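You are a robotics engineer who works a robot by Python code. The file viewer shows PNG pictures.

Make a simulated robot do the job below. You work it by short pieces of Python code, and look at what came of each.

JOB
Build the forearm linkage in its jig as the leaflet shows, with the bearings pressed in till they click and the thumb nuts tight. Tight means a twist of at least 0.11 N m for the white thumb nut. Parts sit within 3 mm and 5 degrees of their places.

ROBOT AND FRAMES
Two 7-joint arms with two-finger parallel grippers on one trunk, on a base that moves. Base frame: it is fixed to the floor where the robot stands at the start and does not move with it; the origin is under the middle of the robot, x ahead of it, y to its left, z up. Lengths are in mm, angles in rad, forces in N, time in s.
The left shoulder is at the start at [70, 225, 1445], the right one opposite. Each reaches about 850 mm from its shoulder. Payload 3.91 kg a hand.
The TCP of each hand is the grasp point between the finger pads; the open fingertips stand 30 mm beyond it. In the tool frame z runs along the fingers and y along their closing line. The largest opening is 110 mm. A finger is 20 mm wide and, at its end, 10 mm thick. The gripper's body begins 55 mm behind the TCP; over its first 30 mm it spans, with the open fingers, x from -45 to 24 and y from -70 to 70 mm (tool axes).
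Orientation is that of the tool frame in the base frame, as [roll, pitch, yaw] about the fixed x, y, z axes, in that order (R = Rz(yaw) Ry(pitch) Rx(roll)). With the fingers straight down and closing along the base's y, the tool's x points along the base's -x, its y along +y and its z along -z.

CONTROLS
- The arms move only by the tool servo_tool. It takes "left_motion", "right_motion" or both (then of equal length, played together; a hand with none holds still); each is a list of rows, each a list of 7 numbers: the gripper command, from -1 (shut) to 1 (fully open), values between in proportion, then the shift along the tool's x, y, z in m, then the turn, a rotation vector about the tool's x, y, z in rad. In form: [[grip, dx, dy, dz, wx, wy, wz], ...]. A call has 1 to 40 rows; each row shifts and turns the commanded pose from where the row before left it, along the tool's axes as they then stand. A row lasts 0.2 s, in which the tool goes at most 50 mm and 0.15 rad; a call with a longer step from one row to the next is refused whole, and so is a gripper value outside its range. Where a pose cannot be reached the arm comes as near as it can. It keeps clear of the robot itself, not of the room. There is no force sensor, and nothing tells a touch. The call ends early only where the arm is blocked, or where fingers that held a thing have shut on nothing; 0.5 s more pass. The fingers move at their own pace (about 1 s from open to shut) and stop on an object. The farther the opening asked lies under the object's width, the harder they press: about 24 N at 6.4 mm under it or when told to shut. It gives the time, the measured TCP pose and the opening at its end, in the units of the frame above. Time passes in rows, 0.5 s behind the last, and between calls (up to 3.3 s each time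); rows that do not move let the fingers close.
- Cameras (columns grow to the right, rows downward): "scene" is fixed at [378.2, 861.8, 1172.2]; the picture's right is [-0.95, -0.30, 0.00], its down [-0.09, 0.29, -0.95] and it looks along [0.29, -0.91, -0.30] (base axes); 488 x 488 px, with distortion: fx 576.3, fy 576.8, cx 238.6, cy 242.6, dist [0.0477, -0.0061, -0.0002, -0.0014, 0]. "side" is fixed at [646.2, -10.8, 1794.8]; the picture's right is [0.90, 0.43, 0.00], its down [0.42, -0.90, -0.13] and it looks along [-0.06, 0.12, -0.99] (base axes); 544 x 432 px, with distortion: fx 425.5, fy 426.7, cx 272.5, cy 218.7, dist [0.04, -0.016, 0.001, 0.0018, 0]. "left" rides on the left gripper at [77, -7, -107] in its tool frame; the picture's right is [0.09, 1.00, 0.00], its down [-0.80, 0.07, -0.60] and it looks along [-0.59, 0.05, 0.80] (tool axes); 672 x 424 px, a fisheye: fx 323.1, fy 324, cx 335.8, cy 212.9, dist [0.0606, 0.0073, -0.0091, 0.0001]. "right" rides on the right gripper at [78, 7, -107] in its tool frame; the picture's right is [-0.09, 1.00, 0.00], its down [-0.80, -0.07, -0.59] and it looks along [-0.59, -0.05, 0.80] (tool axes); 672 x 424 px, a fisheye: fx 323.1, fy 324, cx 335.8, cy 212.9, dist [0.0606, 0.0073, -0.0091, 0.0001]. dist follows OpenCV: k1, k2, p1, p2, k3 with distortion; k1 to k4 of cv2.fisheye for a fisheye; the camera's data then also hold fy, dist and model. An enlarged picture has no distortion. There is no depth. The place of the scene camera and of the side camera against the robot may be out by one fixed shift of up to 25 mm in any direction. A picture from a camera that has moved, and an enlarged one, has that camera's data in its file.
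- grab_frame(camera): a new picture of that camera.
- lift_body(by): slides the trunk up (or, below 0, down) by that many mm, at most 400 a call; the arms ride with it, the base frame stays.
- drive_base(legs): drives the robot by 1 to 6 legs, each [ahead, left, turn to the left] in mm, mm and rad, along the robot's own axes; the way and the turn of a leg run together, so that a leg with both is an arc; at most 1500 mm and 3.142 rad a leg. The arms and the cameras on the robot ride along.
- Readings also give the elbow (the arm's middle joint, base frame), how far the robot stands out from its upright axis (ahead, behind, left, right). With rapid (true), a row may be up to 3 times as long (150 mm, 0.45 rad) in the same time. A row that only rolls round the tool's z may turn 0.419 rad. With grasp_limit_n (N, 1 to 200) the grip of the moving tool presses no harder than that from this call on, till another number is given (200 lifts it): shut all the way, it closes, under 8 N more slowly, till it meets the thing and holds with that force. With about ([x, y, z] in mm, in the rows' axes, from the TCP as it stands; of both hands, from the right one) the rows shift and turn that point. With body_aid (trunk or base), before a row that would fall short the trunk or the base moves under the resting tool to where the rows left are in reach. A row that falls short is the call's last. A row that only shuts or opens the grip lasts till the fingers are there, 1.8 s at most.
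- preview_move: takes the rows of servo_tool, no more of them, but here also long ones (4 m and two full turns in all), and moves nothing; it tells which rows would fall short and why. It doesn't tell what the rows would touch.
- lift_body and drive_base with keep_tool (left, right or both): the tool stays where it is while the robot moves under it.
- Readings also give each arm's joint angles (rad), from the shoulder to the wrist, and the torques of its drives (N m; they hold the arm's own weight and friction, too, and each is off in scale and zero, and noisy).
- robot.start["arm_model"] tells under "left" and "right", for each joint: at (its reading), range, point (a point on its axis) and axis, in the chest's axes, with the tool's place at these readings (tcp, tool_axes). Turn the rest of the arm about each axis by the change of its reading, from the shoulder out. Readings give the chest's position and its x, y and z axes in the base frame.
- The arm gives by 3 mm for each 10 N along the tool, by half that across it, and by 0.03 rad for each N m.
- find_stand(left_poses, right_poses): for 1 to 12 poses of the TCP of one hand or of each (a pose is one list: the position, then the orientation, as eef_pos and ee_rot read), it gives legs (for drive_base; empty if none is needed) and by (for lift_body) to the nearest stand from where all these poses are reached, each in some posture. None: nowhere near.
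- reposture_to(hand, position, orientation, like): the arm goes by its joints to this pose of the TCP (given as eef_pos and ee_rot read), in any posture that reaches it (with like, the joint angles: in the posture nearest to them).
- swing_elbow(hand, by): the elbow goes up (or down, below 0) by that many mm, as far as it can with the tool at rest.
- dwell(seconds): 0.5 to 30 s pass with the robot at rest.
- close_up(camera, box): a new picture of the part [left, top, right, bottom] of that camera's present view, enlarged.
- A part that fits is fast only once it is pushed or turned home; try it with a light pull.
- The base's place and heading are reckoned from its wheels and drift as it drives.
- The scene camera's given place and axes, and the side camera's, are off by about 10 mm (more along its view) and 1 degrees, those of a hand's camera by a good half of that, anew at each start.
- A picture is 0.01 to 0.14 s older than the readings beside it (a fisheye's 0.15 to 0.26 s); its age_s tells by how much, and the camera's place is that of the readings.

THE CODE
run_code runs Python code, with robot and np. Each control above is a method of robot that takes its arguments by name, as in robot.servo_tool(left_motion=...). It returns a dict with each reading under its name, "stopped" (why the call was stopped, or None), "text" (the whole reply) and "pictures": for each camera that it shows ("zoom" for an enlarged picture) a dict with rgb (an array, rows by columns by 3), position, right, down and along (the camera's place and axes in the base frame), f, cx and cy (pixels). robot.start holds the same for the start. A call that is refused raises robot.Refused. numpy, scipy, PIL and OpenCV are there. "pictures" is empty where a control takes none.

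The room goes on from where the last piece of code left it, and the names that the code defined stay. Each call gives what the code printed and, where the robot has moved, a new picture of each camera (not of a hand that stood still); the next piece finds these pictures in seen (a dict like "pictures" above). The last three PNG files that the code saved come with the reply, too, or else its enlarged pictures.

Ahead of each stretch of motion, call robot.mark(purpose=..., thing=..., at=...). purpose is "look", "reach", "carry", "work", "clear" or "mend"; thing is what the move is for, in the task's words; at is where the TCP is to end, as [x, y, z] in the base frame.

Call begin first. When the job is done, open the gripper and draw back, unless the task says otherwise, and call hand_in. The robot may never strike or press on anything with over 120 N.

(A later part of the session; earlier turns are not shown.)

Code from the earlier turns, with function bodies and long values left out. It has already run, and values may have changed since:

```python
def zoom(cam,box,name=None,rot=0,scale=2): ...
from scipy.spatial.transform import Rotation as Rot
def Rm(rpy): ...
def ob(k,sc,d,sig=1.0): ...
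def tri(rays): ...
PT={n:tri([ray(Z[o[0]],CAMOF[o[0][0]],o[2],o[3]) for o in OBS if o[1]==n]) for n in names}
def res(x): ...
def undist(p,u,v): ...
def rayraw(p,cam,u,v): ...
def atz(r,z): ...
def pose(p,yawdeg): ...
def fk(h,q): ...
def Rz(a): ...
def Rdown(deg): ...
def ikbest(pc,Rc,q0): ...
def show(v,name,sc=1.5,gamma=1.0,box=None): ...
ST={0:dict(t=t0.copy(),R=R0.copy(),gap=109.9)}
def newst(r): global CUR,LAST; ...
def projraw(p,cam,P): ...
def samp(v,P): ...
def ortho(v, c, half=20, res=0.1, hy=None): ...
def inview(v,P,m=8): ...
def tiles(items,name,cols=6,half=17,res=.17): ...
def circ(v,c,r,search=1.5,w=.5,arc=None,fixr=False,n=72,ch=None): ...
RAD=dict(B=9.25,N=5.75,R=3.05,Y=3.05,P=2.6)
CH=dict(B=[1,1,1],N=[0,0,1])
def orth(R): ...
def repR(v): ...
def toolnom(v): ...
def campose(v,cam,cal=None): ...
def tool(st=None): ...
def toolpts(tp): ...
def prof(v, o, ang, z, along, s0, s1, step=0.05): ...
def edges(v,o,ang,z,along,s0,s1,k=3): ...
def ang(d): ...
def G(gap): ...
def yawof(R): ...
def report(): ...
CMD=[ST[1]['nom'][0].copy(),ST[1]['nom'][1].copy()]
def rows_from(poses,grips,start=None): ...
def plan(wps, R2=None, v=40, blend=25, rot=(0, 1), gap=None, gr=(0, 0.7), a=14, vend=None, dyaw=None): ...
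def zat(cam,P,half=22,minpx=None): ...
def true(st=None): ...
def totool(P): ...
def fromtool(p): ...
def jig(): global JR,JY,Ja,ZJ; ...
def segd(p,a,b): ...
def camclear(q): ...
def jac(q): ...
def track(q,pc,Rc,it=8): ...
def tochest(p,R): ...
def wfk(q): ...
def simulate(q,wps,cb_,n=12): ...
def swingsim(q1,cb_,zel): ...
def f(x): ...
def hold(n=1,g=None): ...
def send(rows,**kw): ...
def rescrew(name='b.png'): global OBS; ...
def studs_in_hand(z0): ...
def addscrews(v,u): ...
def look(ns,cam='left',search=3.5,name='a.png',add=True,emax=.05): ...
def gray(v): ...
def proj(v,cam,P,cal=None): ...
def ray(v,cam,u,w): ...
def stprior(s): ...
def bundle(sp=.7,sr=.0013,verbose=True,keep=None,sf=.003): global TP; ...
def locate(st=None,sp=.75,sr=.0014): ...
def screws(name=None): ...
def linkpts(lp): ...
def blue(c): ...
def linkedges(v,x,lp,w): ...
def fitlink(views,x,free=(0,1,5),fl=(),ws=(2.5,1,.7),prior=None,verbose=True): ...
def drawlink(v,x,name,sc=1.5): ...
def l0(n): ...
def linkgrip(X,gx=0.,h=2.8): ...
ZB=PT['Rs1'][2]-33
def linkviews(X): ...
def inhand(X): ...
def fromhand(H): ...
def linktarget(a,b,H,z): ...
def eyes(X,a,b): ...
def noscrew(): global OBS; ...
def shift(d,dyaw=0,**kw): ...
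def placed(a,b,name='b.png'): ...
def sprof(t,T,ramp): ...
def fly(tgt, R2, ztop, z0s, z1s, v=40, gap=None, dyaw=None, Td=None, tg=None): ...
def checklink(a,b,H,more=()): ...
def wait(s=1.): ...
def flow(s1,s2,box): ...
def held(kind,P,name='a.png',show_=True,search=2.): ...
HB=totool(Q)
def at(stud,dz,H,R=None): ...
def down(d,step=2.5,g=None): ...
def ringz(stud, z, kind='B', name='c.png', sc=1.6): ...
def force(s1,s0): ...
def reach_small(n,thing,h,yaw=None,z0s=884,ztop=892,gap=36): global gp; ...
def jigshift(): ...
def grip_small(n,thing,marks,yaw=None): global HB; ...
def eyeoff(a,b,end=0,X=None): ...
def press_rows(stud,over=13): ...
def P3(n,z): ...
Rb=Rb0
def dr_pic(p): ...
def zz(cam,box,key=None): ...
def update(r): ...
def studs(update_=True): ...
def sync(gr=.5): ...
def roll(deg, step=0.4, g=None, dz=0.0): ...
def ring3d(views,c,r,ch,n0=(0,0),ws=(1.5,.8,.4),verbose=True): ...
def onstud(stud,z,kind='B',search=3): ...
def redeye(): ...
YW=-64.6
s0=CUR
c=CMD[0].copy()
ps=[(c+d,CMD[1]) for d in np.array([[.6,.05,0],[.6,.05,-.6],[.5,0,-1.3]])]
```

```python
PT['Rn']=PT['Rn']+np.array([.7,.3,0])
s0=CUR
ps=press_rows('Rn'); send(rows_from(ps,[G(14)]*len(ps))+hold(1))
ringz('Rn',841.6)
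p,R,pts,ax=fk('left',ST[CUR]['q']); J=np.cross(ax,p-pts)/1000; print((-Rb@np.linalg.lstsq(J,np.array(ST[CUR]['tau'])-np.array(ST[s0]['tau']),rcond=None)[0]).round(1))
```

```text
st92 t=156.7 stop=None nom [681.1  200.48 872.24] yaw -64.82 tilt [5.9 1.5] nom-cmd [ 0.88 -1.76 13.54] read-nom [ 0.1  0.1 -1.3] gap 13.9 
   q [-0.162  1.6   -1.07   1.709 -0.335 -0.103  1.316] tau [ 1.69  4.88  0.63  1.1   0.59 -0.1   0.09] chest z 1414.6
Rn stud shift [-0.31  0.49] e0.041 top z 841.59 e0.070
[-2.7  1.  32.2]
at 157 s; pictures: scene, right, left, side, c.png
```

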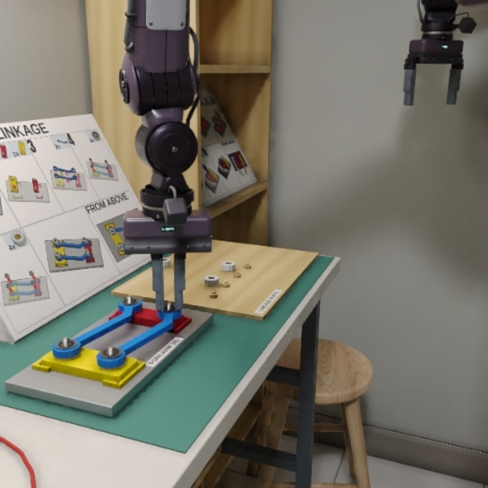

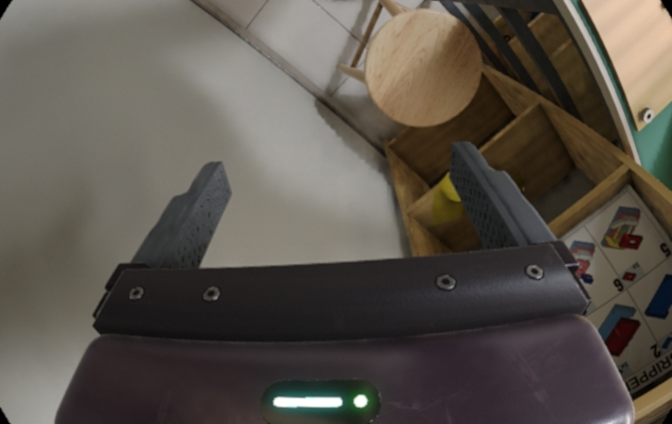

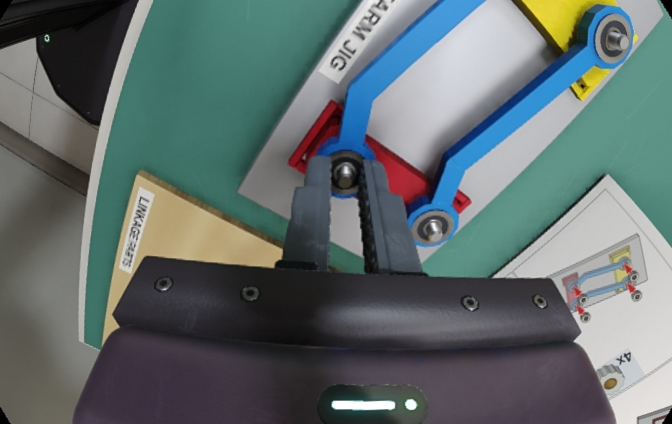

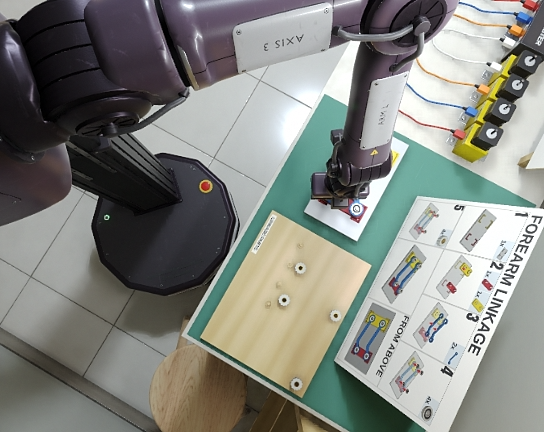

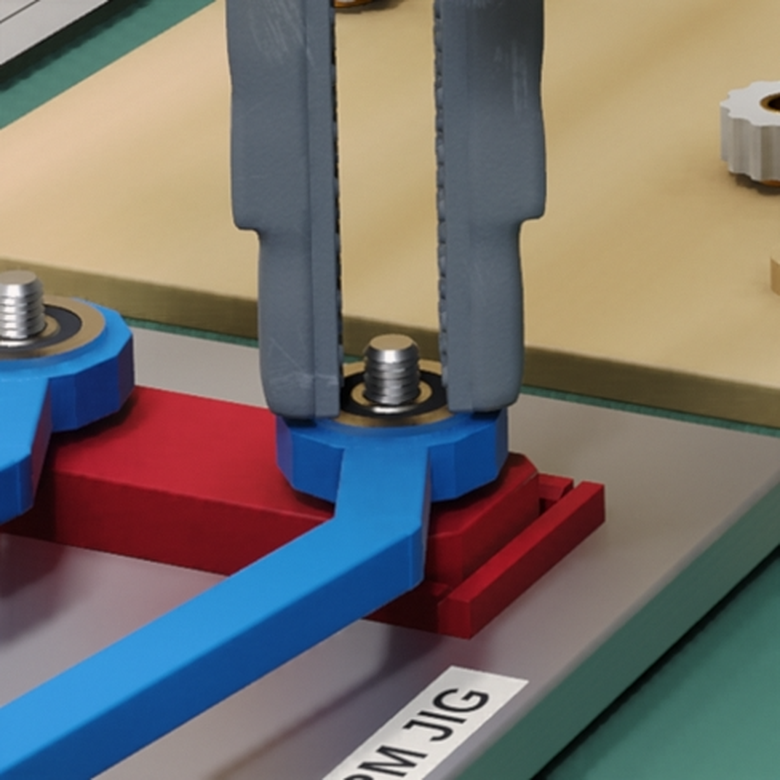

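```python
tgt=np.r_[PT['Yn'][:2],882.]
robot.mark(purpose='reach',thing='bearing',at=tgt.tolist())
rows=fly(tgt,Rdown(YW),892,885,883,gap=14); print(len(rows))
send(rows); wait(.5)
ringz('Rn',841.6,name='a.png'); ringz('Yn',842.8)
```

```text
12
st93 t=159.3 stop=None nom [690.66 340.05 881.32] yaw -64.65 tilt [ 0.9 -2.7] nom-cmd [-0.06 -1.33 -0.68] read-nom [-0.1  0.5 -0.2] gap 13.9 
   q [-0.295  1.674 -1.299  1.503  0.033  0.168  1.3  ] tau [ 0.7  15.22 -0.65 -0.38 -0.03 -0.1   0.06] chest z 1412.8
Rn stud shift [ 0.06 -0.11] e0.044 top z 842.96 e0.126
Yn stud shift [0.02 0.  ] e0.048 top z 841.32 e0.095
at 160 s; pictures: scene, right, left, side, a.png, c.png
```

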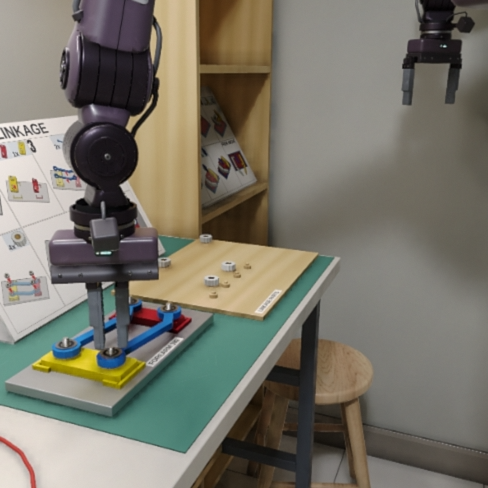

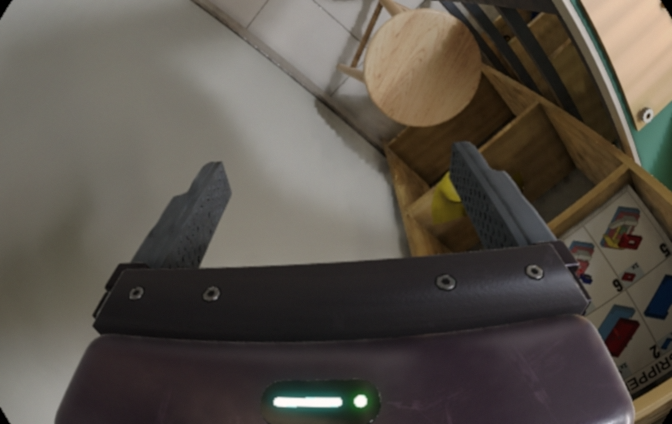

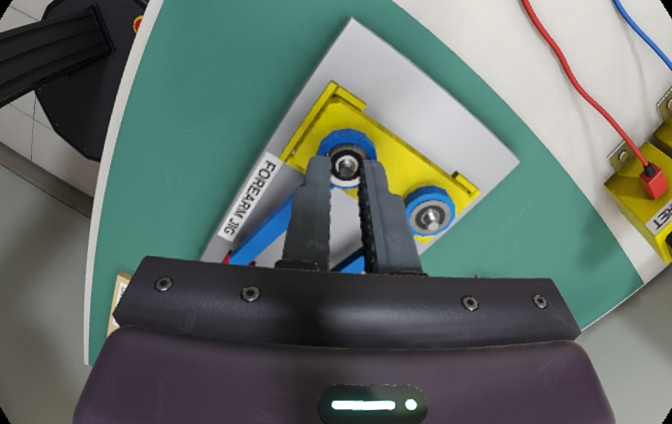

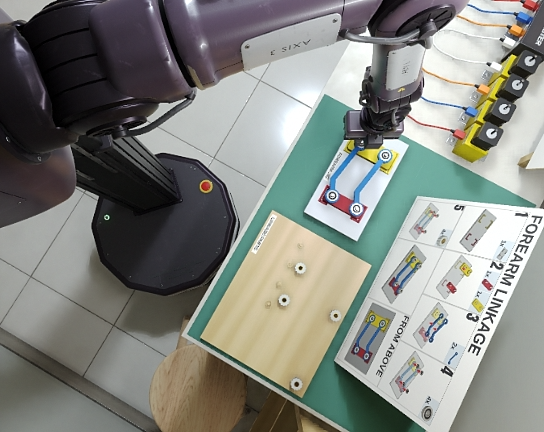

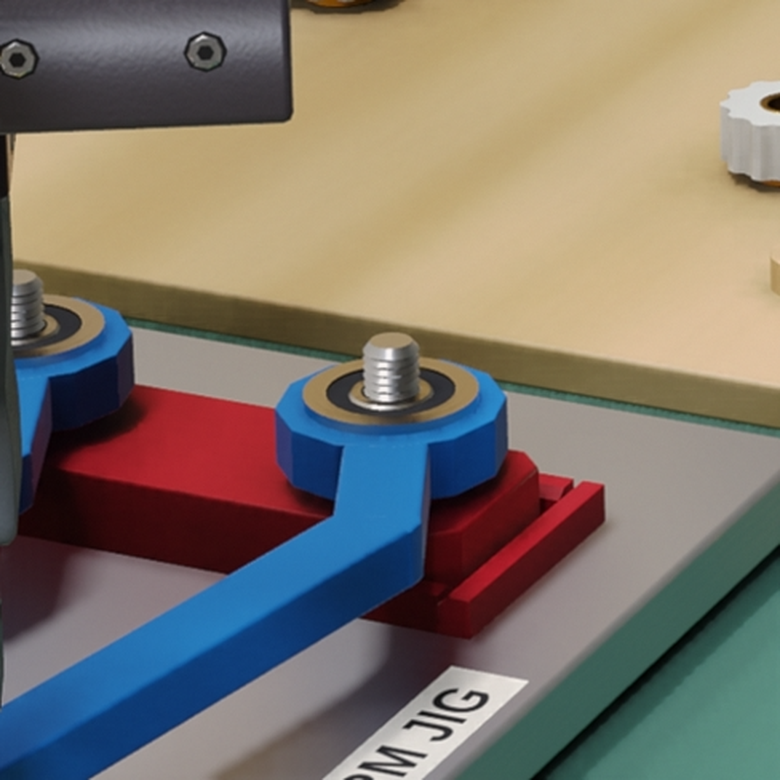

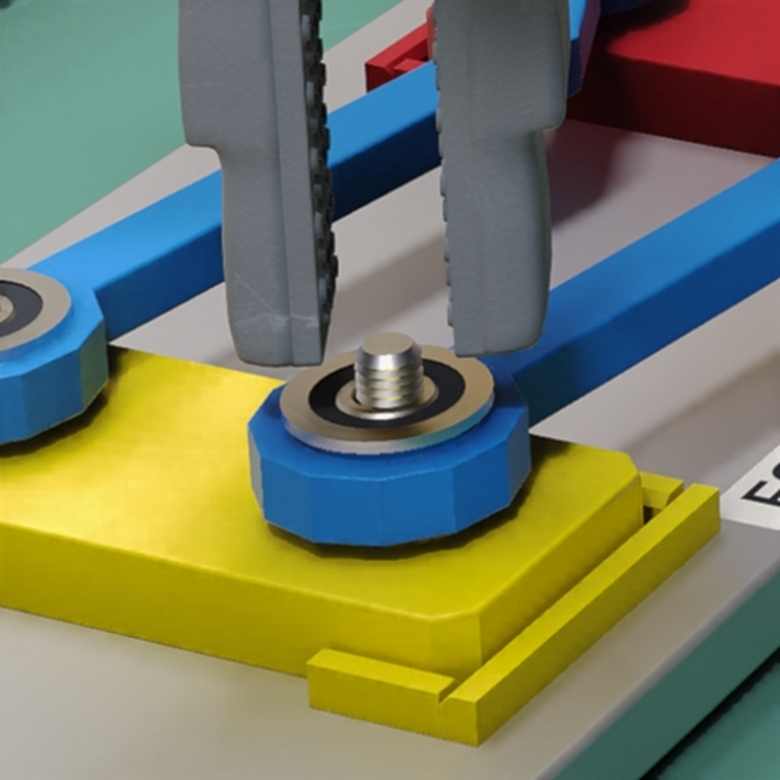

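```python
def ringz(stud,z,kind='B',name='c.png',sc=1.6,half=140,search=3):
    v=zat('scene',np.r_[PT[stud][:2],z],20); cp=campose(v,'scene')[0]; az=ang(cp-PT[stud])
    s,rs,es=circ(v,PT[stud],3.0,1.2,w=.35)
    c,rr,e=circ(v,np.r_[PT[stud][:2],z],RAD[kind],search,ch=CH[kind],w=.5,fixr=True,arc=[(az-half,az+half)])
    t,d=ray(v,'scene',*proj(v,'scene',c)); Q=tri([(t,d),(s if es<.08 else PT[stud],np.array([0,0,1.]))])
    print(stud,'stud shift',(s-PT[stud])[:2].round(2),'e%.3f'%es,'top z %.2f'%Q[2],'e%.3f'%e)
    if name: show(v,name,sc)
    return Q[2]
ringz('Rn',842.2,name=None); zy=ringz('Yn',842.2,name=None)
robot.mark(purpose='work',thing='bearing',at=[float(PT['Yn'][0]),float(PT['Yn'][1]),871.7])
CMD[0]=CMD[0]+np.array([0,-.8,-.5])
s0=CUR
ps=[(np.r_[PT['Yn'][:2],878.5],CMD[1])]+press_rows('Yn'); send(rows_from(ps,[G(14)]*len(ps))+hold(1))
ringz('Yn',841.6,half=45,search=2)
p,R,pts,ax=fk('left',ST[CUR]['q']); J=np.cross(ax,p-pts)/1000; print((-Rb@np.linalg.lstsq(J,np.array(ST[CUR]['tau'])-np.array(ST[s0]['tau']),rcond=None)[0]).round(1))
```

```text
Rn stud shift [ 0.06 -0.12] e0.047 top z 841.64 e0.070
Yn stud shift [0.02 0.01] e0.056 top z 842.97 e0.040
st95 t=161.5 stop=None nom [690.84 340.24 872.18] yaw -64.41 tilt [6.5 1.2] nom-cmd [ 0.72 -1.65 13.48] read-nom [ 0.2  1.5 -1.5] gap 13.9 
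   q [-0.29   1.627 -1.286  1.447  0.014  0.175  1.29 ] tau [-0.03  5.42 -0.43  0.16 -0.36 -0.58  0.08] chest z 1415.0
Yn stud shift [-0.19  0.41] e0.046 top z 841.75 e0.041
[-0.6 -3.8 32.3]
at 162 s; pictures: scene, right, left, side, c.png
```

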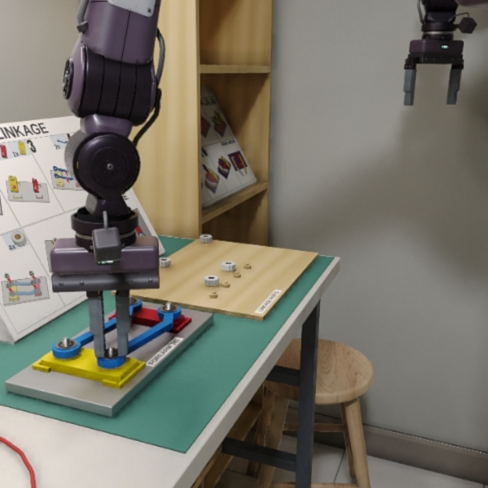

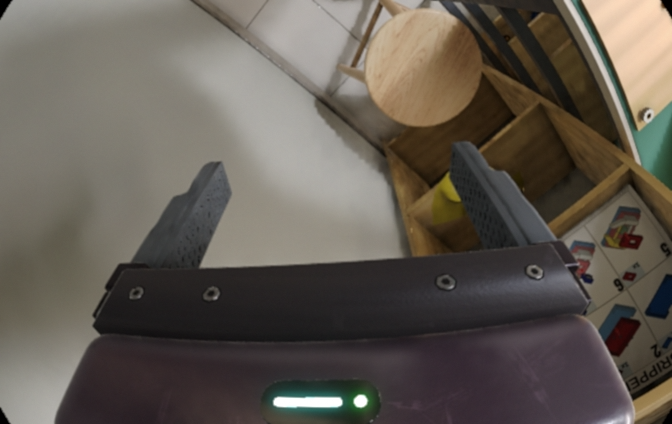

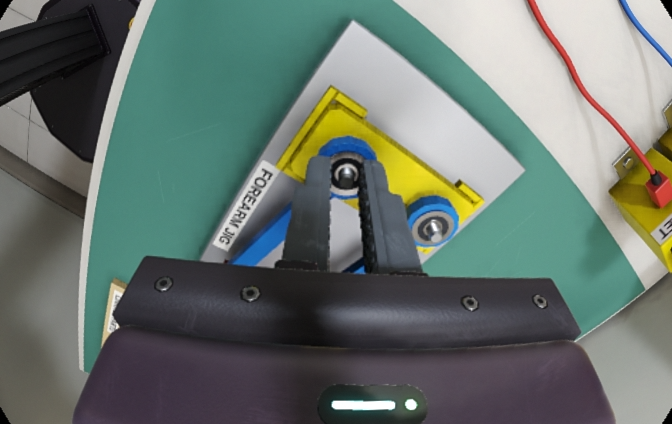

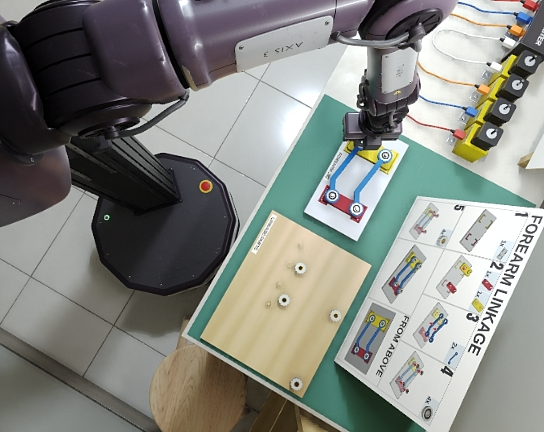

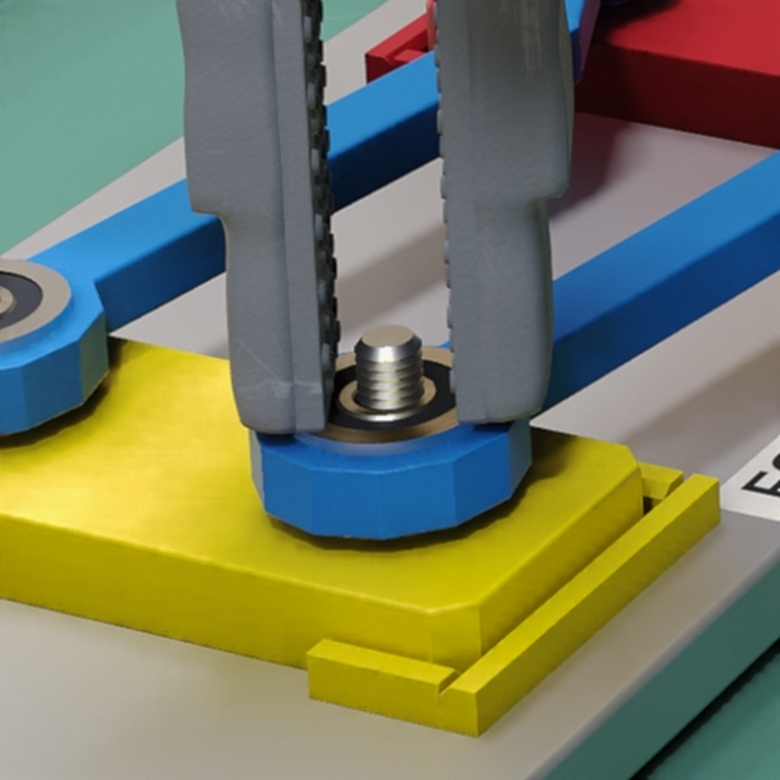

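```python
def path_of(rows):
    t,R=CMD[0].copy(),CMD[1].copy(); out=[t.copy()]
    for w in rows: t=t+R@np.array(w[1:4])*1000; R=R@Rot.from_rotvec(w[4:]).as_matrix(); out.append(t.copy())
    return np.array(out)
TOP={'Yn':849.3,'Yf':849.3,'Rn':849.3,'Rf':849.3}
def clearance(rows,skip=(),rad=48,below=30):
    P=path_of(rows); s=np.linspace(0,len(P)-1,400); P=np.stack([np.interp(s,np.arange(len(P)),P[:,j]) for j in range(3)],1); out={}
    for n,z in TOP.items():
        if n in skip: continue
        m=np.linalg.norm(P[:,:2]-PT[n][:2],axis=1)<rad
        if m.any(): out[n]=round(float(P[m,2].min()-below-z),1)
    return out
gp=np.r_[PT['N1'][:2],ZB+33]
rows=fly(gp+[0,0,2.0],Rdown(-25),892,885,860,gap=36); cl=clearance(rows,skip=('Yn',)); print(len(rows),cl)
assert min(cl.values())>6
robot.mark(purpose='reach',thing='white thumb nut',at=gp.tolist())
send(rows); wait(.5)
studs()
for n in TOP: ringz(n,842.2,name=None)
look(['N1','P1','P2','P3'],name='a.png'); locate(); rescrew()
show(zat('scene',PT['N1'],30),'c.png',1.6)
```

```text
19 {'Rn': 12.7}
st96 t=165.5 stop=None nom [683.66  24.3  847.18] yaw -24.80 tilt [ 4.7 -1.3] nom-cmd [-0.5  -0.49  1.79] read-nom [ 1.4 -0.2  0.2] gap 35.8 
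   q [ 0.126  1.176 -0.88   1.616 -0.833 -0.426  2.049] tau [ 6.52 10.89  5.49  4.88  0.06 -0.06  0.11] chest z 1414.2
Yn {'scene': [0.08, 0.01]}
Yf {'side': [0.04, 0.01], 'scene': [0.04, -0.03]}
Rn {'scene': [0.07, -0.12]}
Rf {'scene': [0.81, 0.06]}
140.12309173439812 140.05841973086333
Yn stud shift [ 0.02 -0.01] e0.045 top z 841.72 e0.043
Yf stud shift [ 0.03 -0.05] e0.028 top z 841.46 e0.064
Rn stud shift [0.   0.01] e0.034 top z 841.62 e0.057
Rf stud shift [-0.02  0.01] e0.056 top z 841.51 e0.060
N1 [-1.22 -1.24] r5.77 e0.012; P1 [-1.24 -0.74] r2.62 e0.010; P2 [-1.3  -1.17] r2.62 e0.010; P3 [-1.51 -1.52] r2.62 e0.012
locate n 4 rms 0.80 [] true [685.58  24.98 846.27] yaw -24.76 tilt [ 4.8 -2.6] true-cmd [1.41 0.19 0.89]
[[-1.4, -0.2, 45.0], [-1.6, 0.6, 47.9], [-1.8, 0.0, 45.1], [-2.0, -0.8, 48.1]]
locate n 8 rms 0.96 [] true [685.69  24.98 846.17] yaw -24.78 tilt [ 1.3 -2.8] true-cmd [1.53 0.19 0.79]
at 166 s; pictures: scene, right, left, side, a.png, c.png
```

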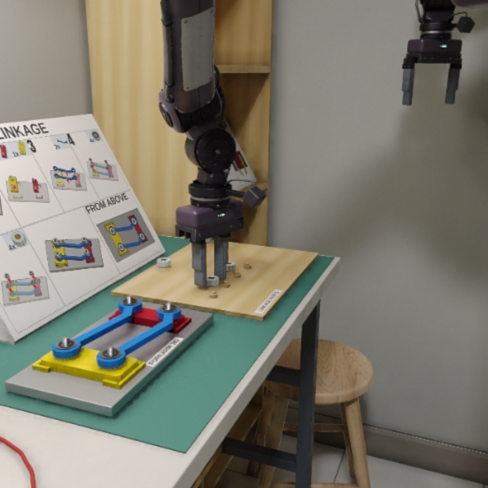

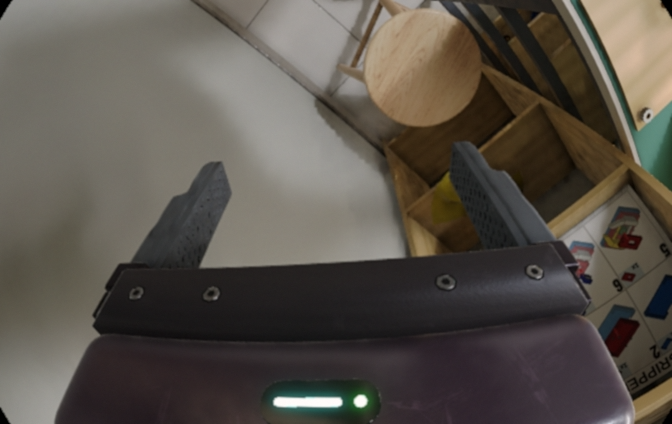

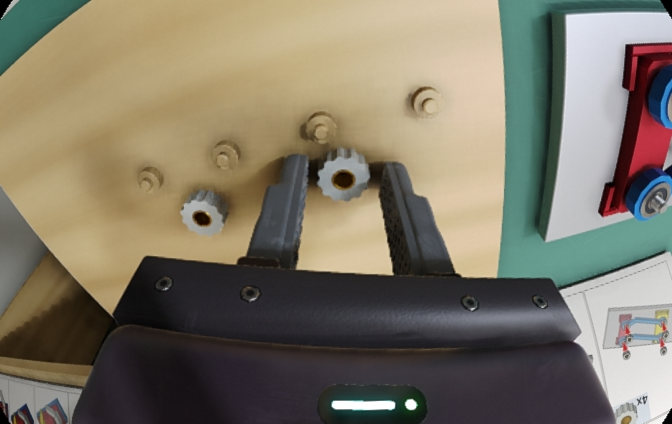

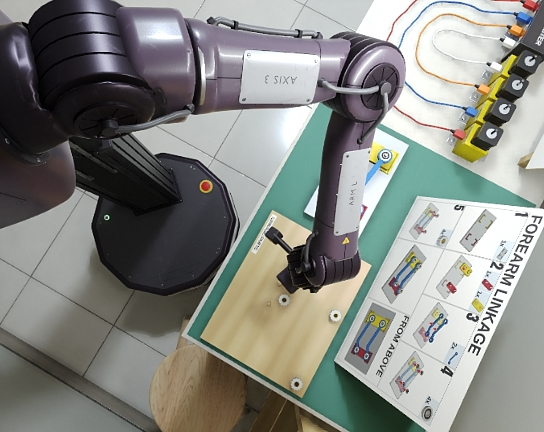

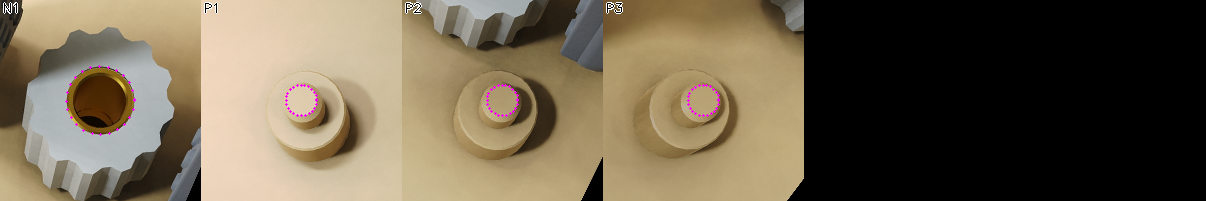

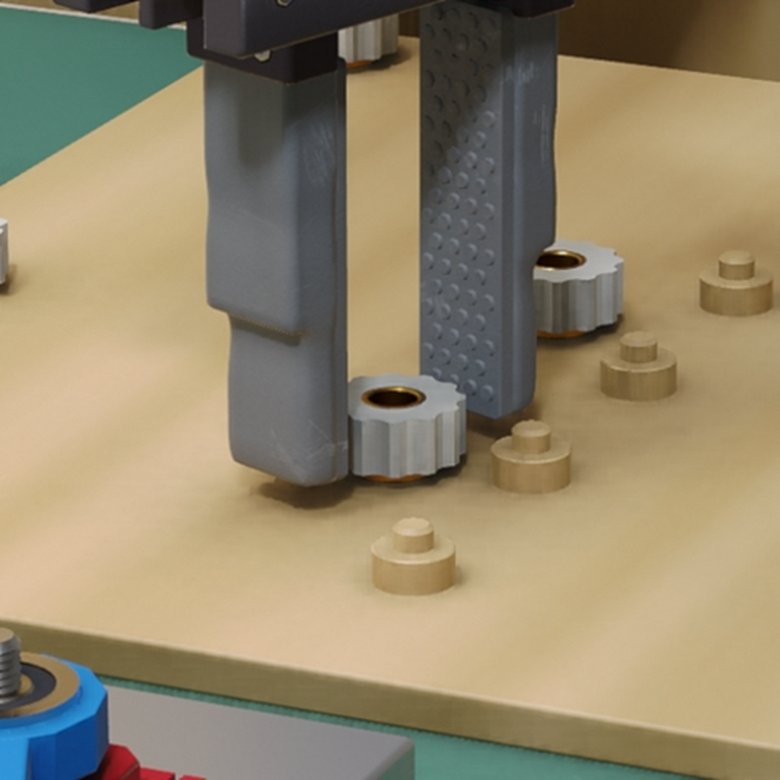

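```python
v=zat('left',PT['N1'],20); show(v,'a.png',1.6)
def lobes(v,c):
    # phase of the 12 lobes on the nut's top face (azimuth of a lobe, degrees), from the far side where the outline is sharp
    cp=campose(v,v['cam'])[0]; az=ang(np.array(c)-cp)
    th=np.radians(az+np.arange(-45,45,.5)); D=np.stack([np.cos(th),np.sin(th),0*th],-1); r=np.arange(10,14.5,.05)
    I=samp(v,np.array(c)+D[:,None]*r[None,:,None]); d=np.linalg.norm(I[:,4:]-I[:,:-4],axis=-1); re=r[2:-2][d.argmax(1)]
    z=np.mean((re-re.mean())*np.exp(12j*th)); return (np.degrees(np.angle(z))/12)%30,abs(z)*2,np.percentile(re,[5,95]),np.degrees(th),re
ph,amp,rr,th,re=lobes(v,PT['N1']); print(ph,amp,rr); print(np.c_[th,re][::4].round(2).tolist())
print('closing azimuth mod 30',(yawof(true()[1])+90)%30)
```

```text
20.26818329690967 0.6790792844076053 [11.15 12.4 ]
[[-62.27, 11.8], [-60.27, 11.5], [-58.27, 11.25], [-56.27, 11.25], [-54.27, 11.25], [-52.27, 11.25], [-50.27, 11.4], [-48.27, 11.65], [-46.27, 12.0], [-44.27, 12.35], [-42.27, 12.45], [-40.27, 12.45], [-38.27, 12.45], [-36.27, 12.4], [-34.27, 12.1], [-32.27, 11.8], [-30.27, 11.45], [-28.27, 11.2], [-26.27, 11.2], [-24.27, 11.15], [-22.27, 11.2], [-20.27, 11.3], [-18.27, 11.6], [-16.27, 11.95], [-14.27, 12.3], [-12.27, 12.4], [-10.27, 12.4], [-8.27, 12.35], [-6.27, 12.4], [-4.27, 12.1], [-2.27, 11.75], [-0.27, 11.45], [1.73, 11.2], [3.73, 11.15], [5.73, 11.15], [7.73, 11.2], [9.73, 11.25], [11.73, 11.55], [13.73, 11.9], [15.73, 12.2], [17.73, 12.4], [19.73, 12.35], [21.73, 12.35], [23.73, 12.4], [25.73, 12.15]]
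closing azimuth mod 30 5.216079852133618
at 166 s; pictures: a.png
```

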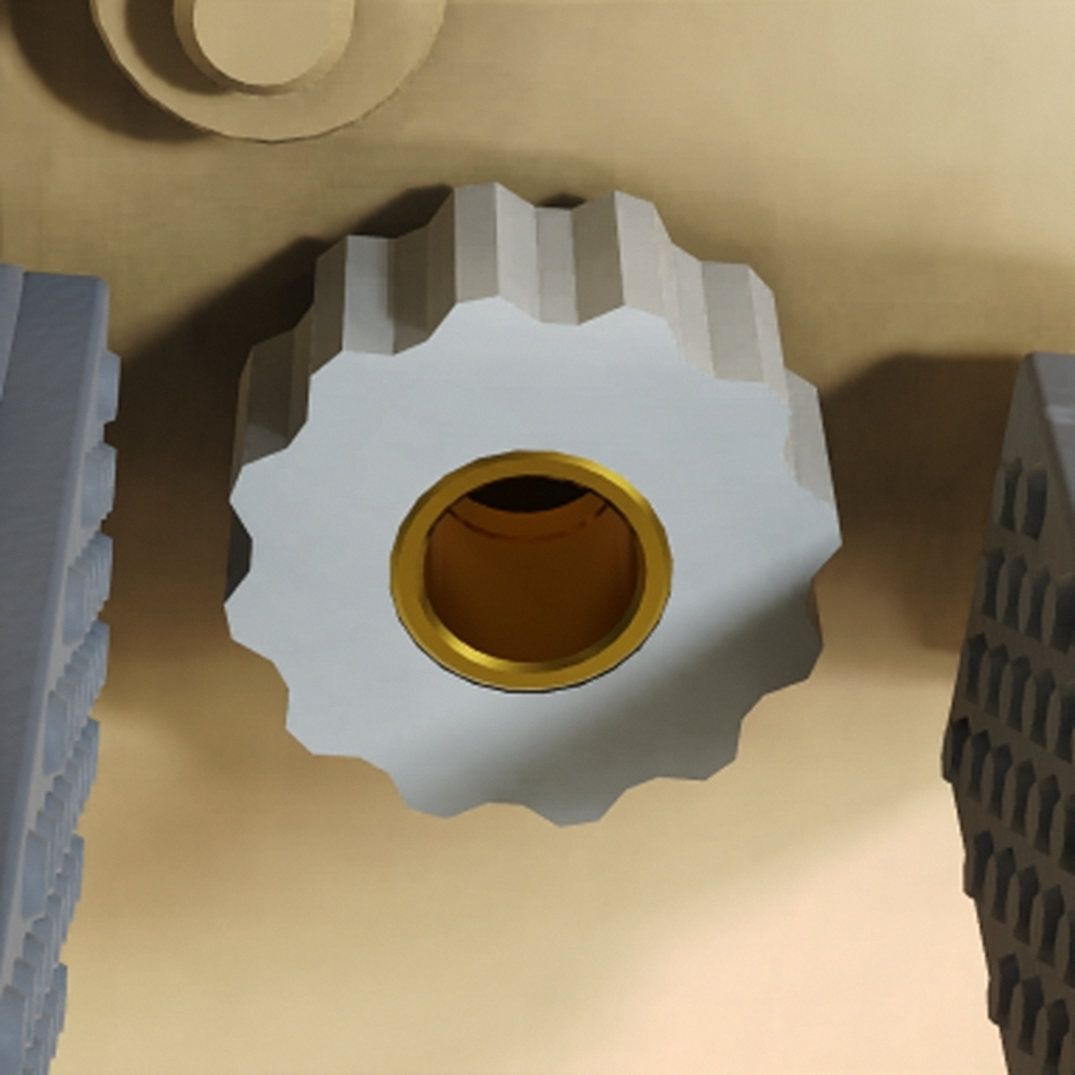

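```python
grip_small('N1','white thumb nut',['P1','P2','P3','N2'],yaw=-25)
```

```text
true [685.69  24.98 846.17] yaw -24.78 tilt [ 1.3 -2.8] true-cmd [1.53 0.19 0.79]
st98 t=167.4 stop=None nom [683.83  24.41 843.78] yaw -24.82 tilt [ 3.6 -0.9] nom-cmd [-0.33 -0.39  0.4 ] read-nom [ 0.2 -0.6 -0.5] gap 23.1 
   q [ 0.126  1.166 -0.883  1.607 -0.831 -0.429  2.042] tau [ 6.94 10.14  5.63  4.47 -0.03  0.01  0.04] chest z 1414.2
P1 [-0.15  0.48] r2.63 e0.016; P2 [-0.2   0.06] r2.61 e0.009; P3 [-0.39 -0.25] r2.62 e0.013; N2 [-0.31 -0.52] r5.76 e0.014
locate n 4 rms 0.61 [] true [684.64  23.97 842.93] yaw -24.74 tilt [ 3.4 -2.2] true-cmd [ 0.47 -0.83 -0.46]
[[-1.0, 0.4, 44.1], [-1.0, 0.2, 46.1], [-1.4, -1.0, 43.6], [-1.8, -1.0, 44.4]]
locate n 8 rms 0.97 [] true [684.71  23.97 842.9 ] yaw -24.76 tilt [ 0.9 -2.1] true-cmd [ 0.54 -0.83 -0.49]
held [684.05  24.28 823.24] in tool [ 0.76  0.04 19.65] miss 0.01 [(np.float64(5.73), np.float64(0.012)), (np.float64(5.63), np.float64(0.048))]
HB [ 0.804  0.034 19.593] 5.725941023141093 0.011478204511818909
at 168 s; pictures: scene, left, side, b.png, c.png
```

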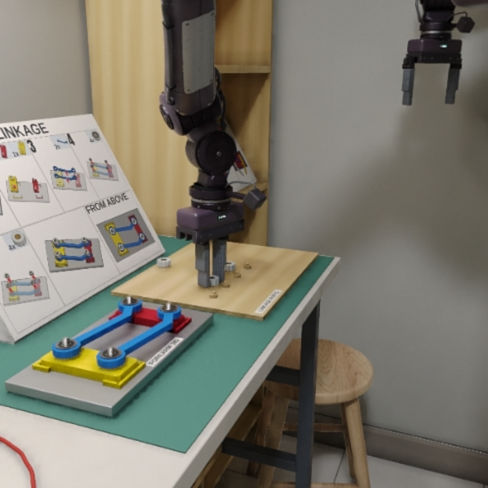

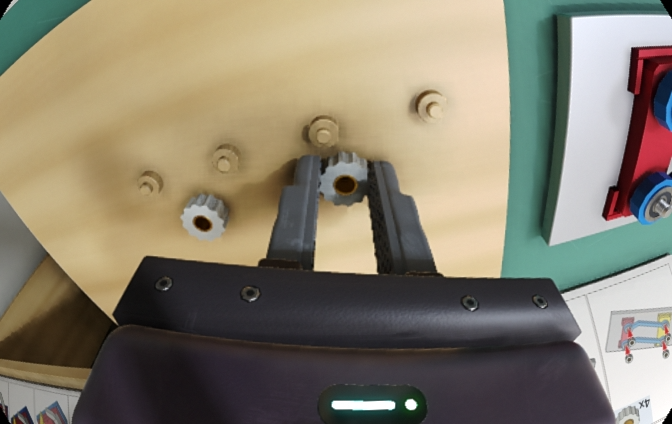

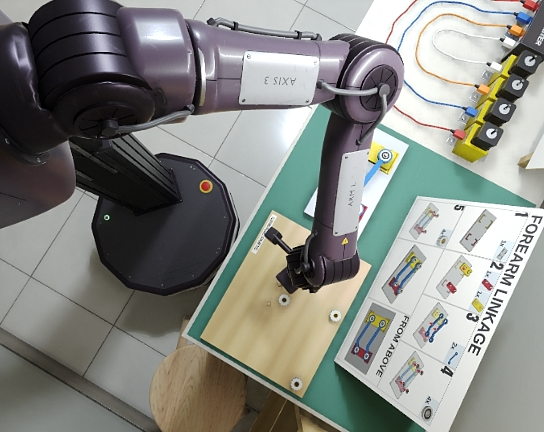

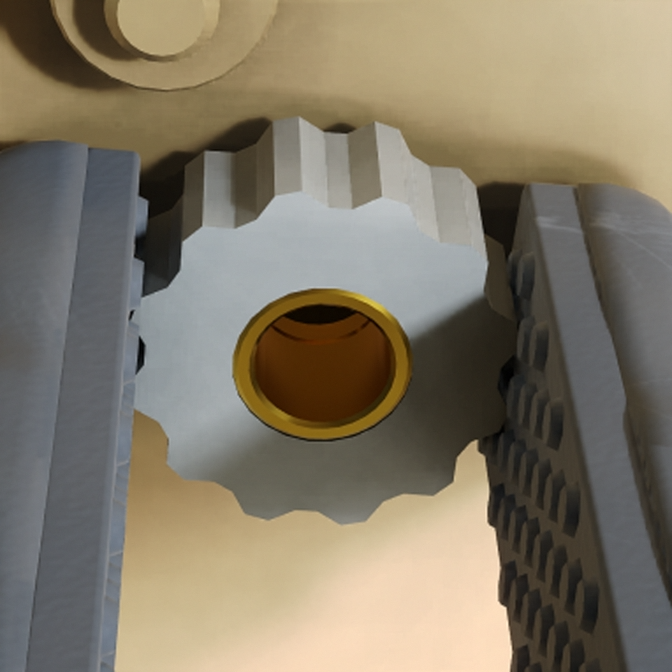

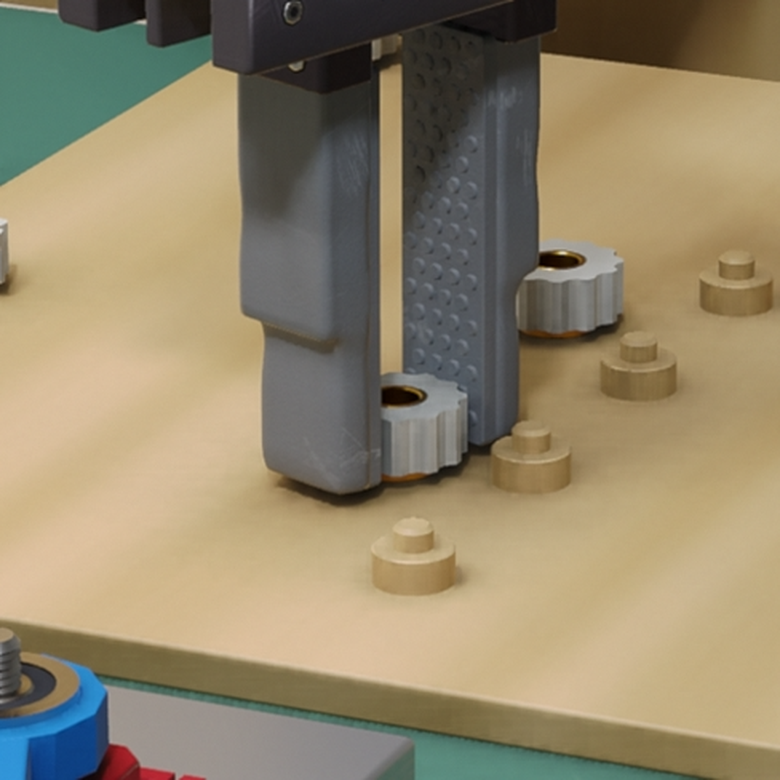

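```python
NH=12.9
Rn_=Rdown(-25)
tgt=at('Yf',NH+5.5,HB,Rn_)
robot.mark(purpose='carry',thing='white thumb nut',at=at('Yf',NH,HB,Rn_).tolist())
rows=fly(tgt,Rn_,897,862,888,v=36); cl=clearance(rows,rad=30,below=32.5); print(len(rows),cl)
assert min(cl.values())>4.5
send(rows); wait(.5)
print(RAD,CH)
look(['Yn'],name='a.png'); 
try: locate()
except Exception as e: print(e)
rescrew(); Q=held('N',fromtool(HB)); print('rel stud',(Q-PT['Yf']).round(2))
```

```text
17 {'Yf': 5.5, 'Rf': 15.2}
st100 t=171.6 stop=None nom [751.68 337.06 887.45] yaw -24.83 tilt [ 1.3 -2.1] nom-cmd [-1.63  0.7   0.16] read-nom [-0.5 -0.8 -0.8] gap 23.1 
   q [-0.251  1.642 -1.175  1.351 -0.143  0.284  1.948] tau [ 1.67 17.25  0.78 -1.67 -0.04  0.08  0.08] chest z 1414.1
{'B': 9.25, 'N': 5.75, 'R': 3.0, 'Y': 3.0, 'P': 2.6} {'B': [1, 1, 1], 'N': [0, 0, 1]}
Yn [ 1.08 -0.15] r2.98 e0.013
locate n 1 rms 0.04 [] true [751.46 336.28 886.95] yaw -24.91 tilt [ 2.6 -0.9] true-cmd [-1.85 -0.08 -0.34]
[[-2.4, 0.0, 45.9], [-3.8, -1.6, 57.3], [-2.8, -2.4, 58.7], [-2.8, -2.6, 59.6]]
locate n 5 rms 1.58 [('T1', array([ 0.1, -3.7]))] true [751.62 336.38 887.21] yaw -24.90 tilt [-2.6 -0.6] true-cmd [-1.69  0.01 -0.08]
held [750.94 336.73 867.49] in tool [ 0.72  0.07 19.72] miss 0.10 [(np.float64(5.71), np.float64(0.011)), (np.float64(5.74), np.float64(0.034))]
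rel stud [-1.65 -0.   18.19]
at 172 s; pictures: scene, left, side, a.png, b.png, c.png
```

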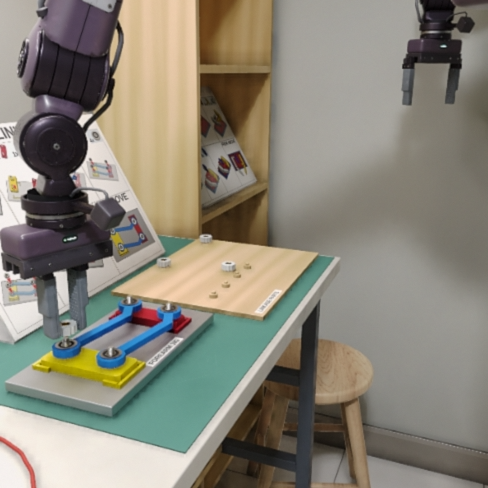

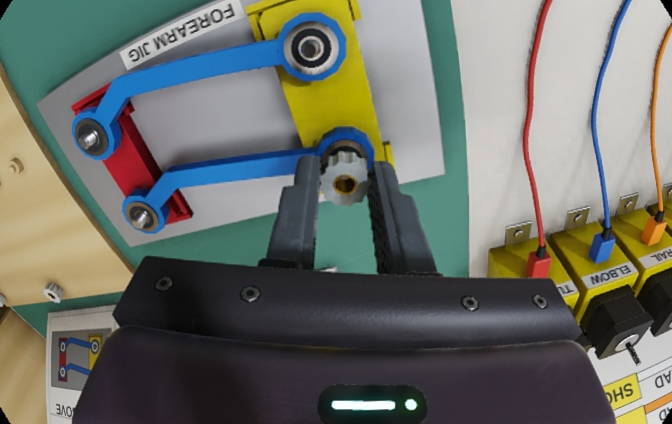

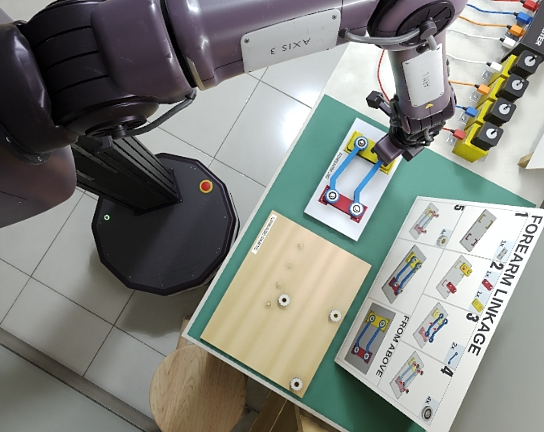

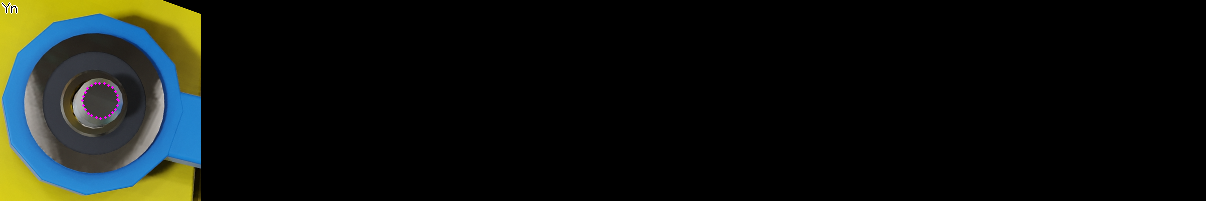

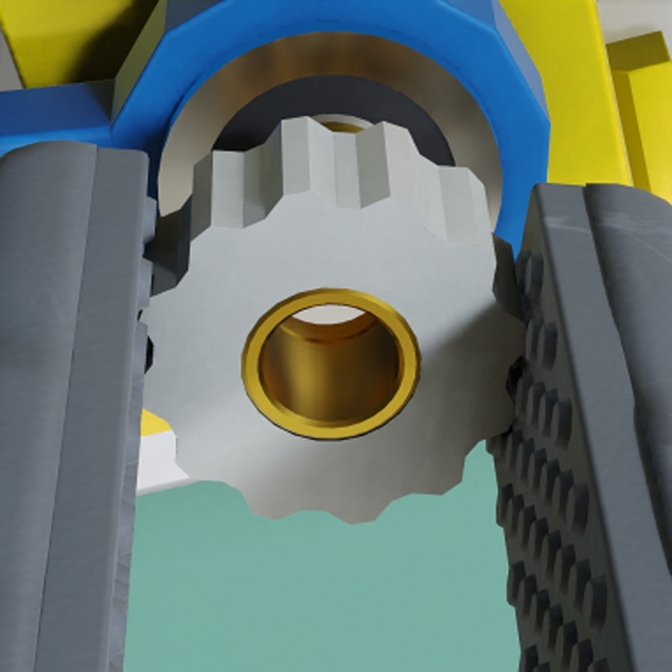

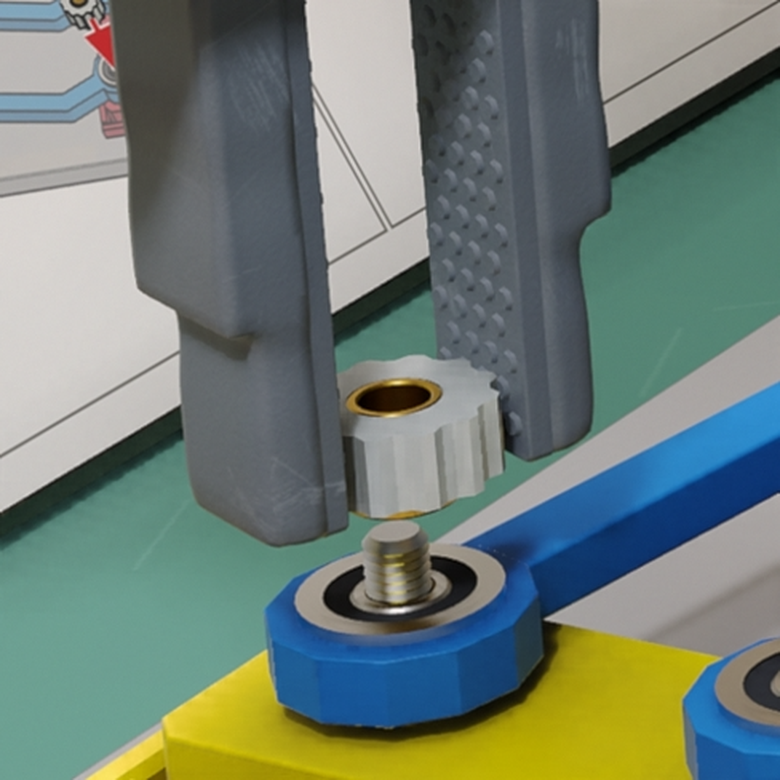

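```python
v=zat('scene',PT['Yf']); c,rr,e=circ(v,PT['Yf'],3.0,1.2,w=.35); print('stud',(c-PT['Yf']).round(2),rr,e)
look(['Rn','Rf'],name=None); locate(); Q=held('N',fromtool(HB),show_=False); d=PT['Yf']-Q; print(d.round(2))
sync(0); s0=CUR
send(shift([[d[0],d[1],-3.0],[d[0],d[1],d[2]+NH-3.0]],v=2.5,a=5,blend=1)); wait(.5)
look(['Yn','Rn','Rf'],name=None); locate(); rescrew(); Q=held('N',fromtool(HB)); print('rel stud',(Q-PT['Yf']).round(2),'bottom',Q[2]-NH-849.3)
print(force(CUR,s0))
```

```text
stud [-0.   -0.03  0.  ] 3.0114020863583293 0.03665902793212642
Rn [-0.42 -0.11] r3.00 e0.030; Rf [-0.5  -0.07] r2.99 e0.029
locate n 7 rms 1.56 [('T1', array([-0. , -3.5]))] true [751.61 336.58 887.29] yaw -24.75 tilt [-0.7 -0.6] true-cmd [-1.7   0.22  0.  ]
held [750.88 336.93 867.61] in tool [ 0.8   0.02 19.68] miss 0.03 [(np.float64(5.71), np.float64(0.009)), (np.float64(5.73), np.float64(0.035))]
[  1.72  -0.19 -18.31]
true [751.61 336.58 887.29] yaw -24.75 tilt [-0.7 -0.6] true-cmd [-1.7   0.22  0.  ]
st102 t=173.2 stop=None nom [753.31 336.92 879.25] yaw -24.78 tilt [ 1.3 -2.3] nom-cmd [-0.02  0.53  0.37] read-nom [ 1.8 -0.4 -0.5] gap 23.1 
   q [-0.244  1.607 -1.159  1.311 -0.168  0.288  1.929] tau [ 2.14 16.43  0.98 -1.99 -0.28 -0.19  0.  ] chest z 1414.1
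Yn [0.46 0.14] r2.98 e0.014; Rn [-0.37 -0.77] r3.18 e0.070 BAD; Rf [ 0.04 -0.69] r3.01 e0.026
locate n 2 rms 0.25 [] true [753.27 336.44 878.77] yaw -24.55 tilt [ 3.2 -1.5] true-cmd [-0.06  0.05 -0.11]
[[-2.8, 2.2, 48.5], [-4.2, 0.0, 55.1], [-4.6, 0.2, 58.5], [-4.8, 0.4, 58.2]]
locate n 6 rms 1.77 [('T1', array([-1. , -4.8]))] true [753.5  336.53 878.57] yaw -24.57 tilt [-4.3 -2.8] true-cmd [ 0.17  0.14 -0.31]
held [752.78 336.88 858.99] in tool [ 0.75  0.1  19.58] miss 0.24 [(np.float64(5.71), np.float64(0.009)), (np.float64(5.75), np.float64(0.049))]
rel stud [0.18 0.15 9.7 ] bottom -3.2075966591625047
[-0.3 -1.3  2.1]
at 174 s; pictures: scene, left, side, b.png, c.png
```

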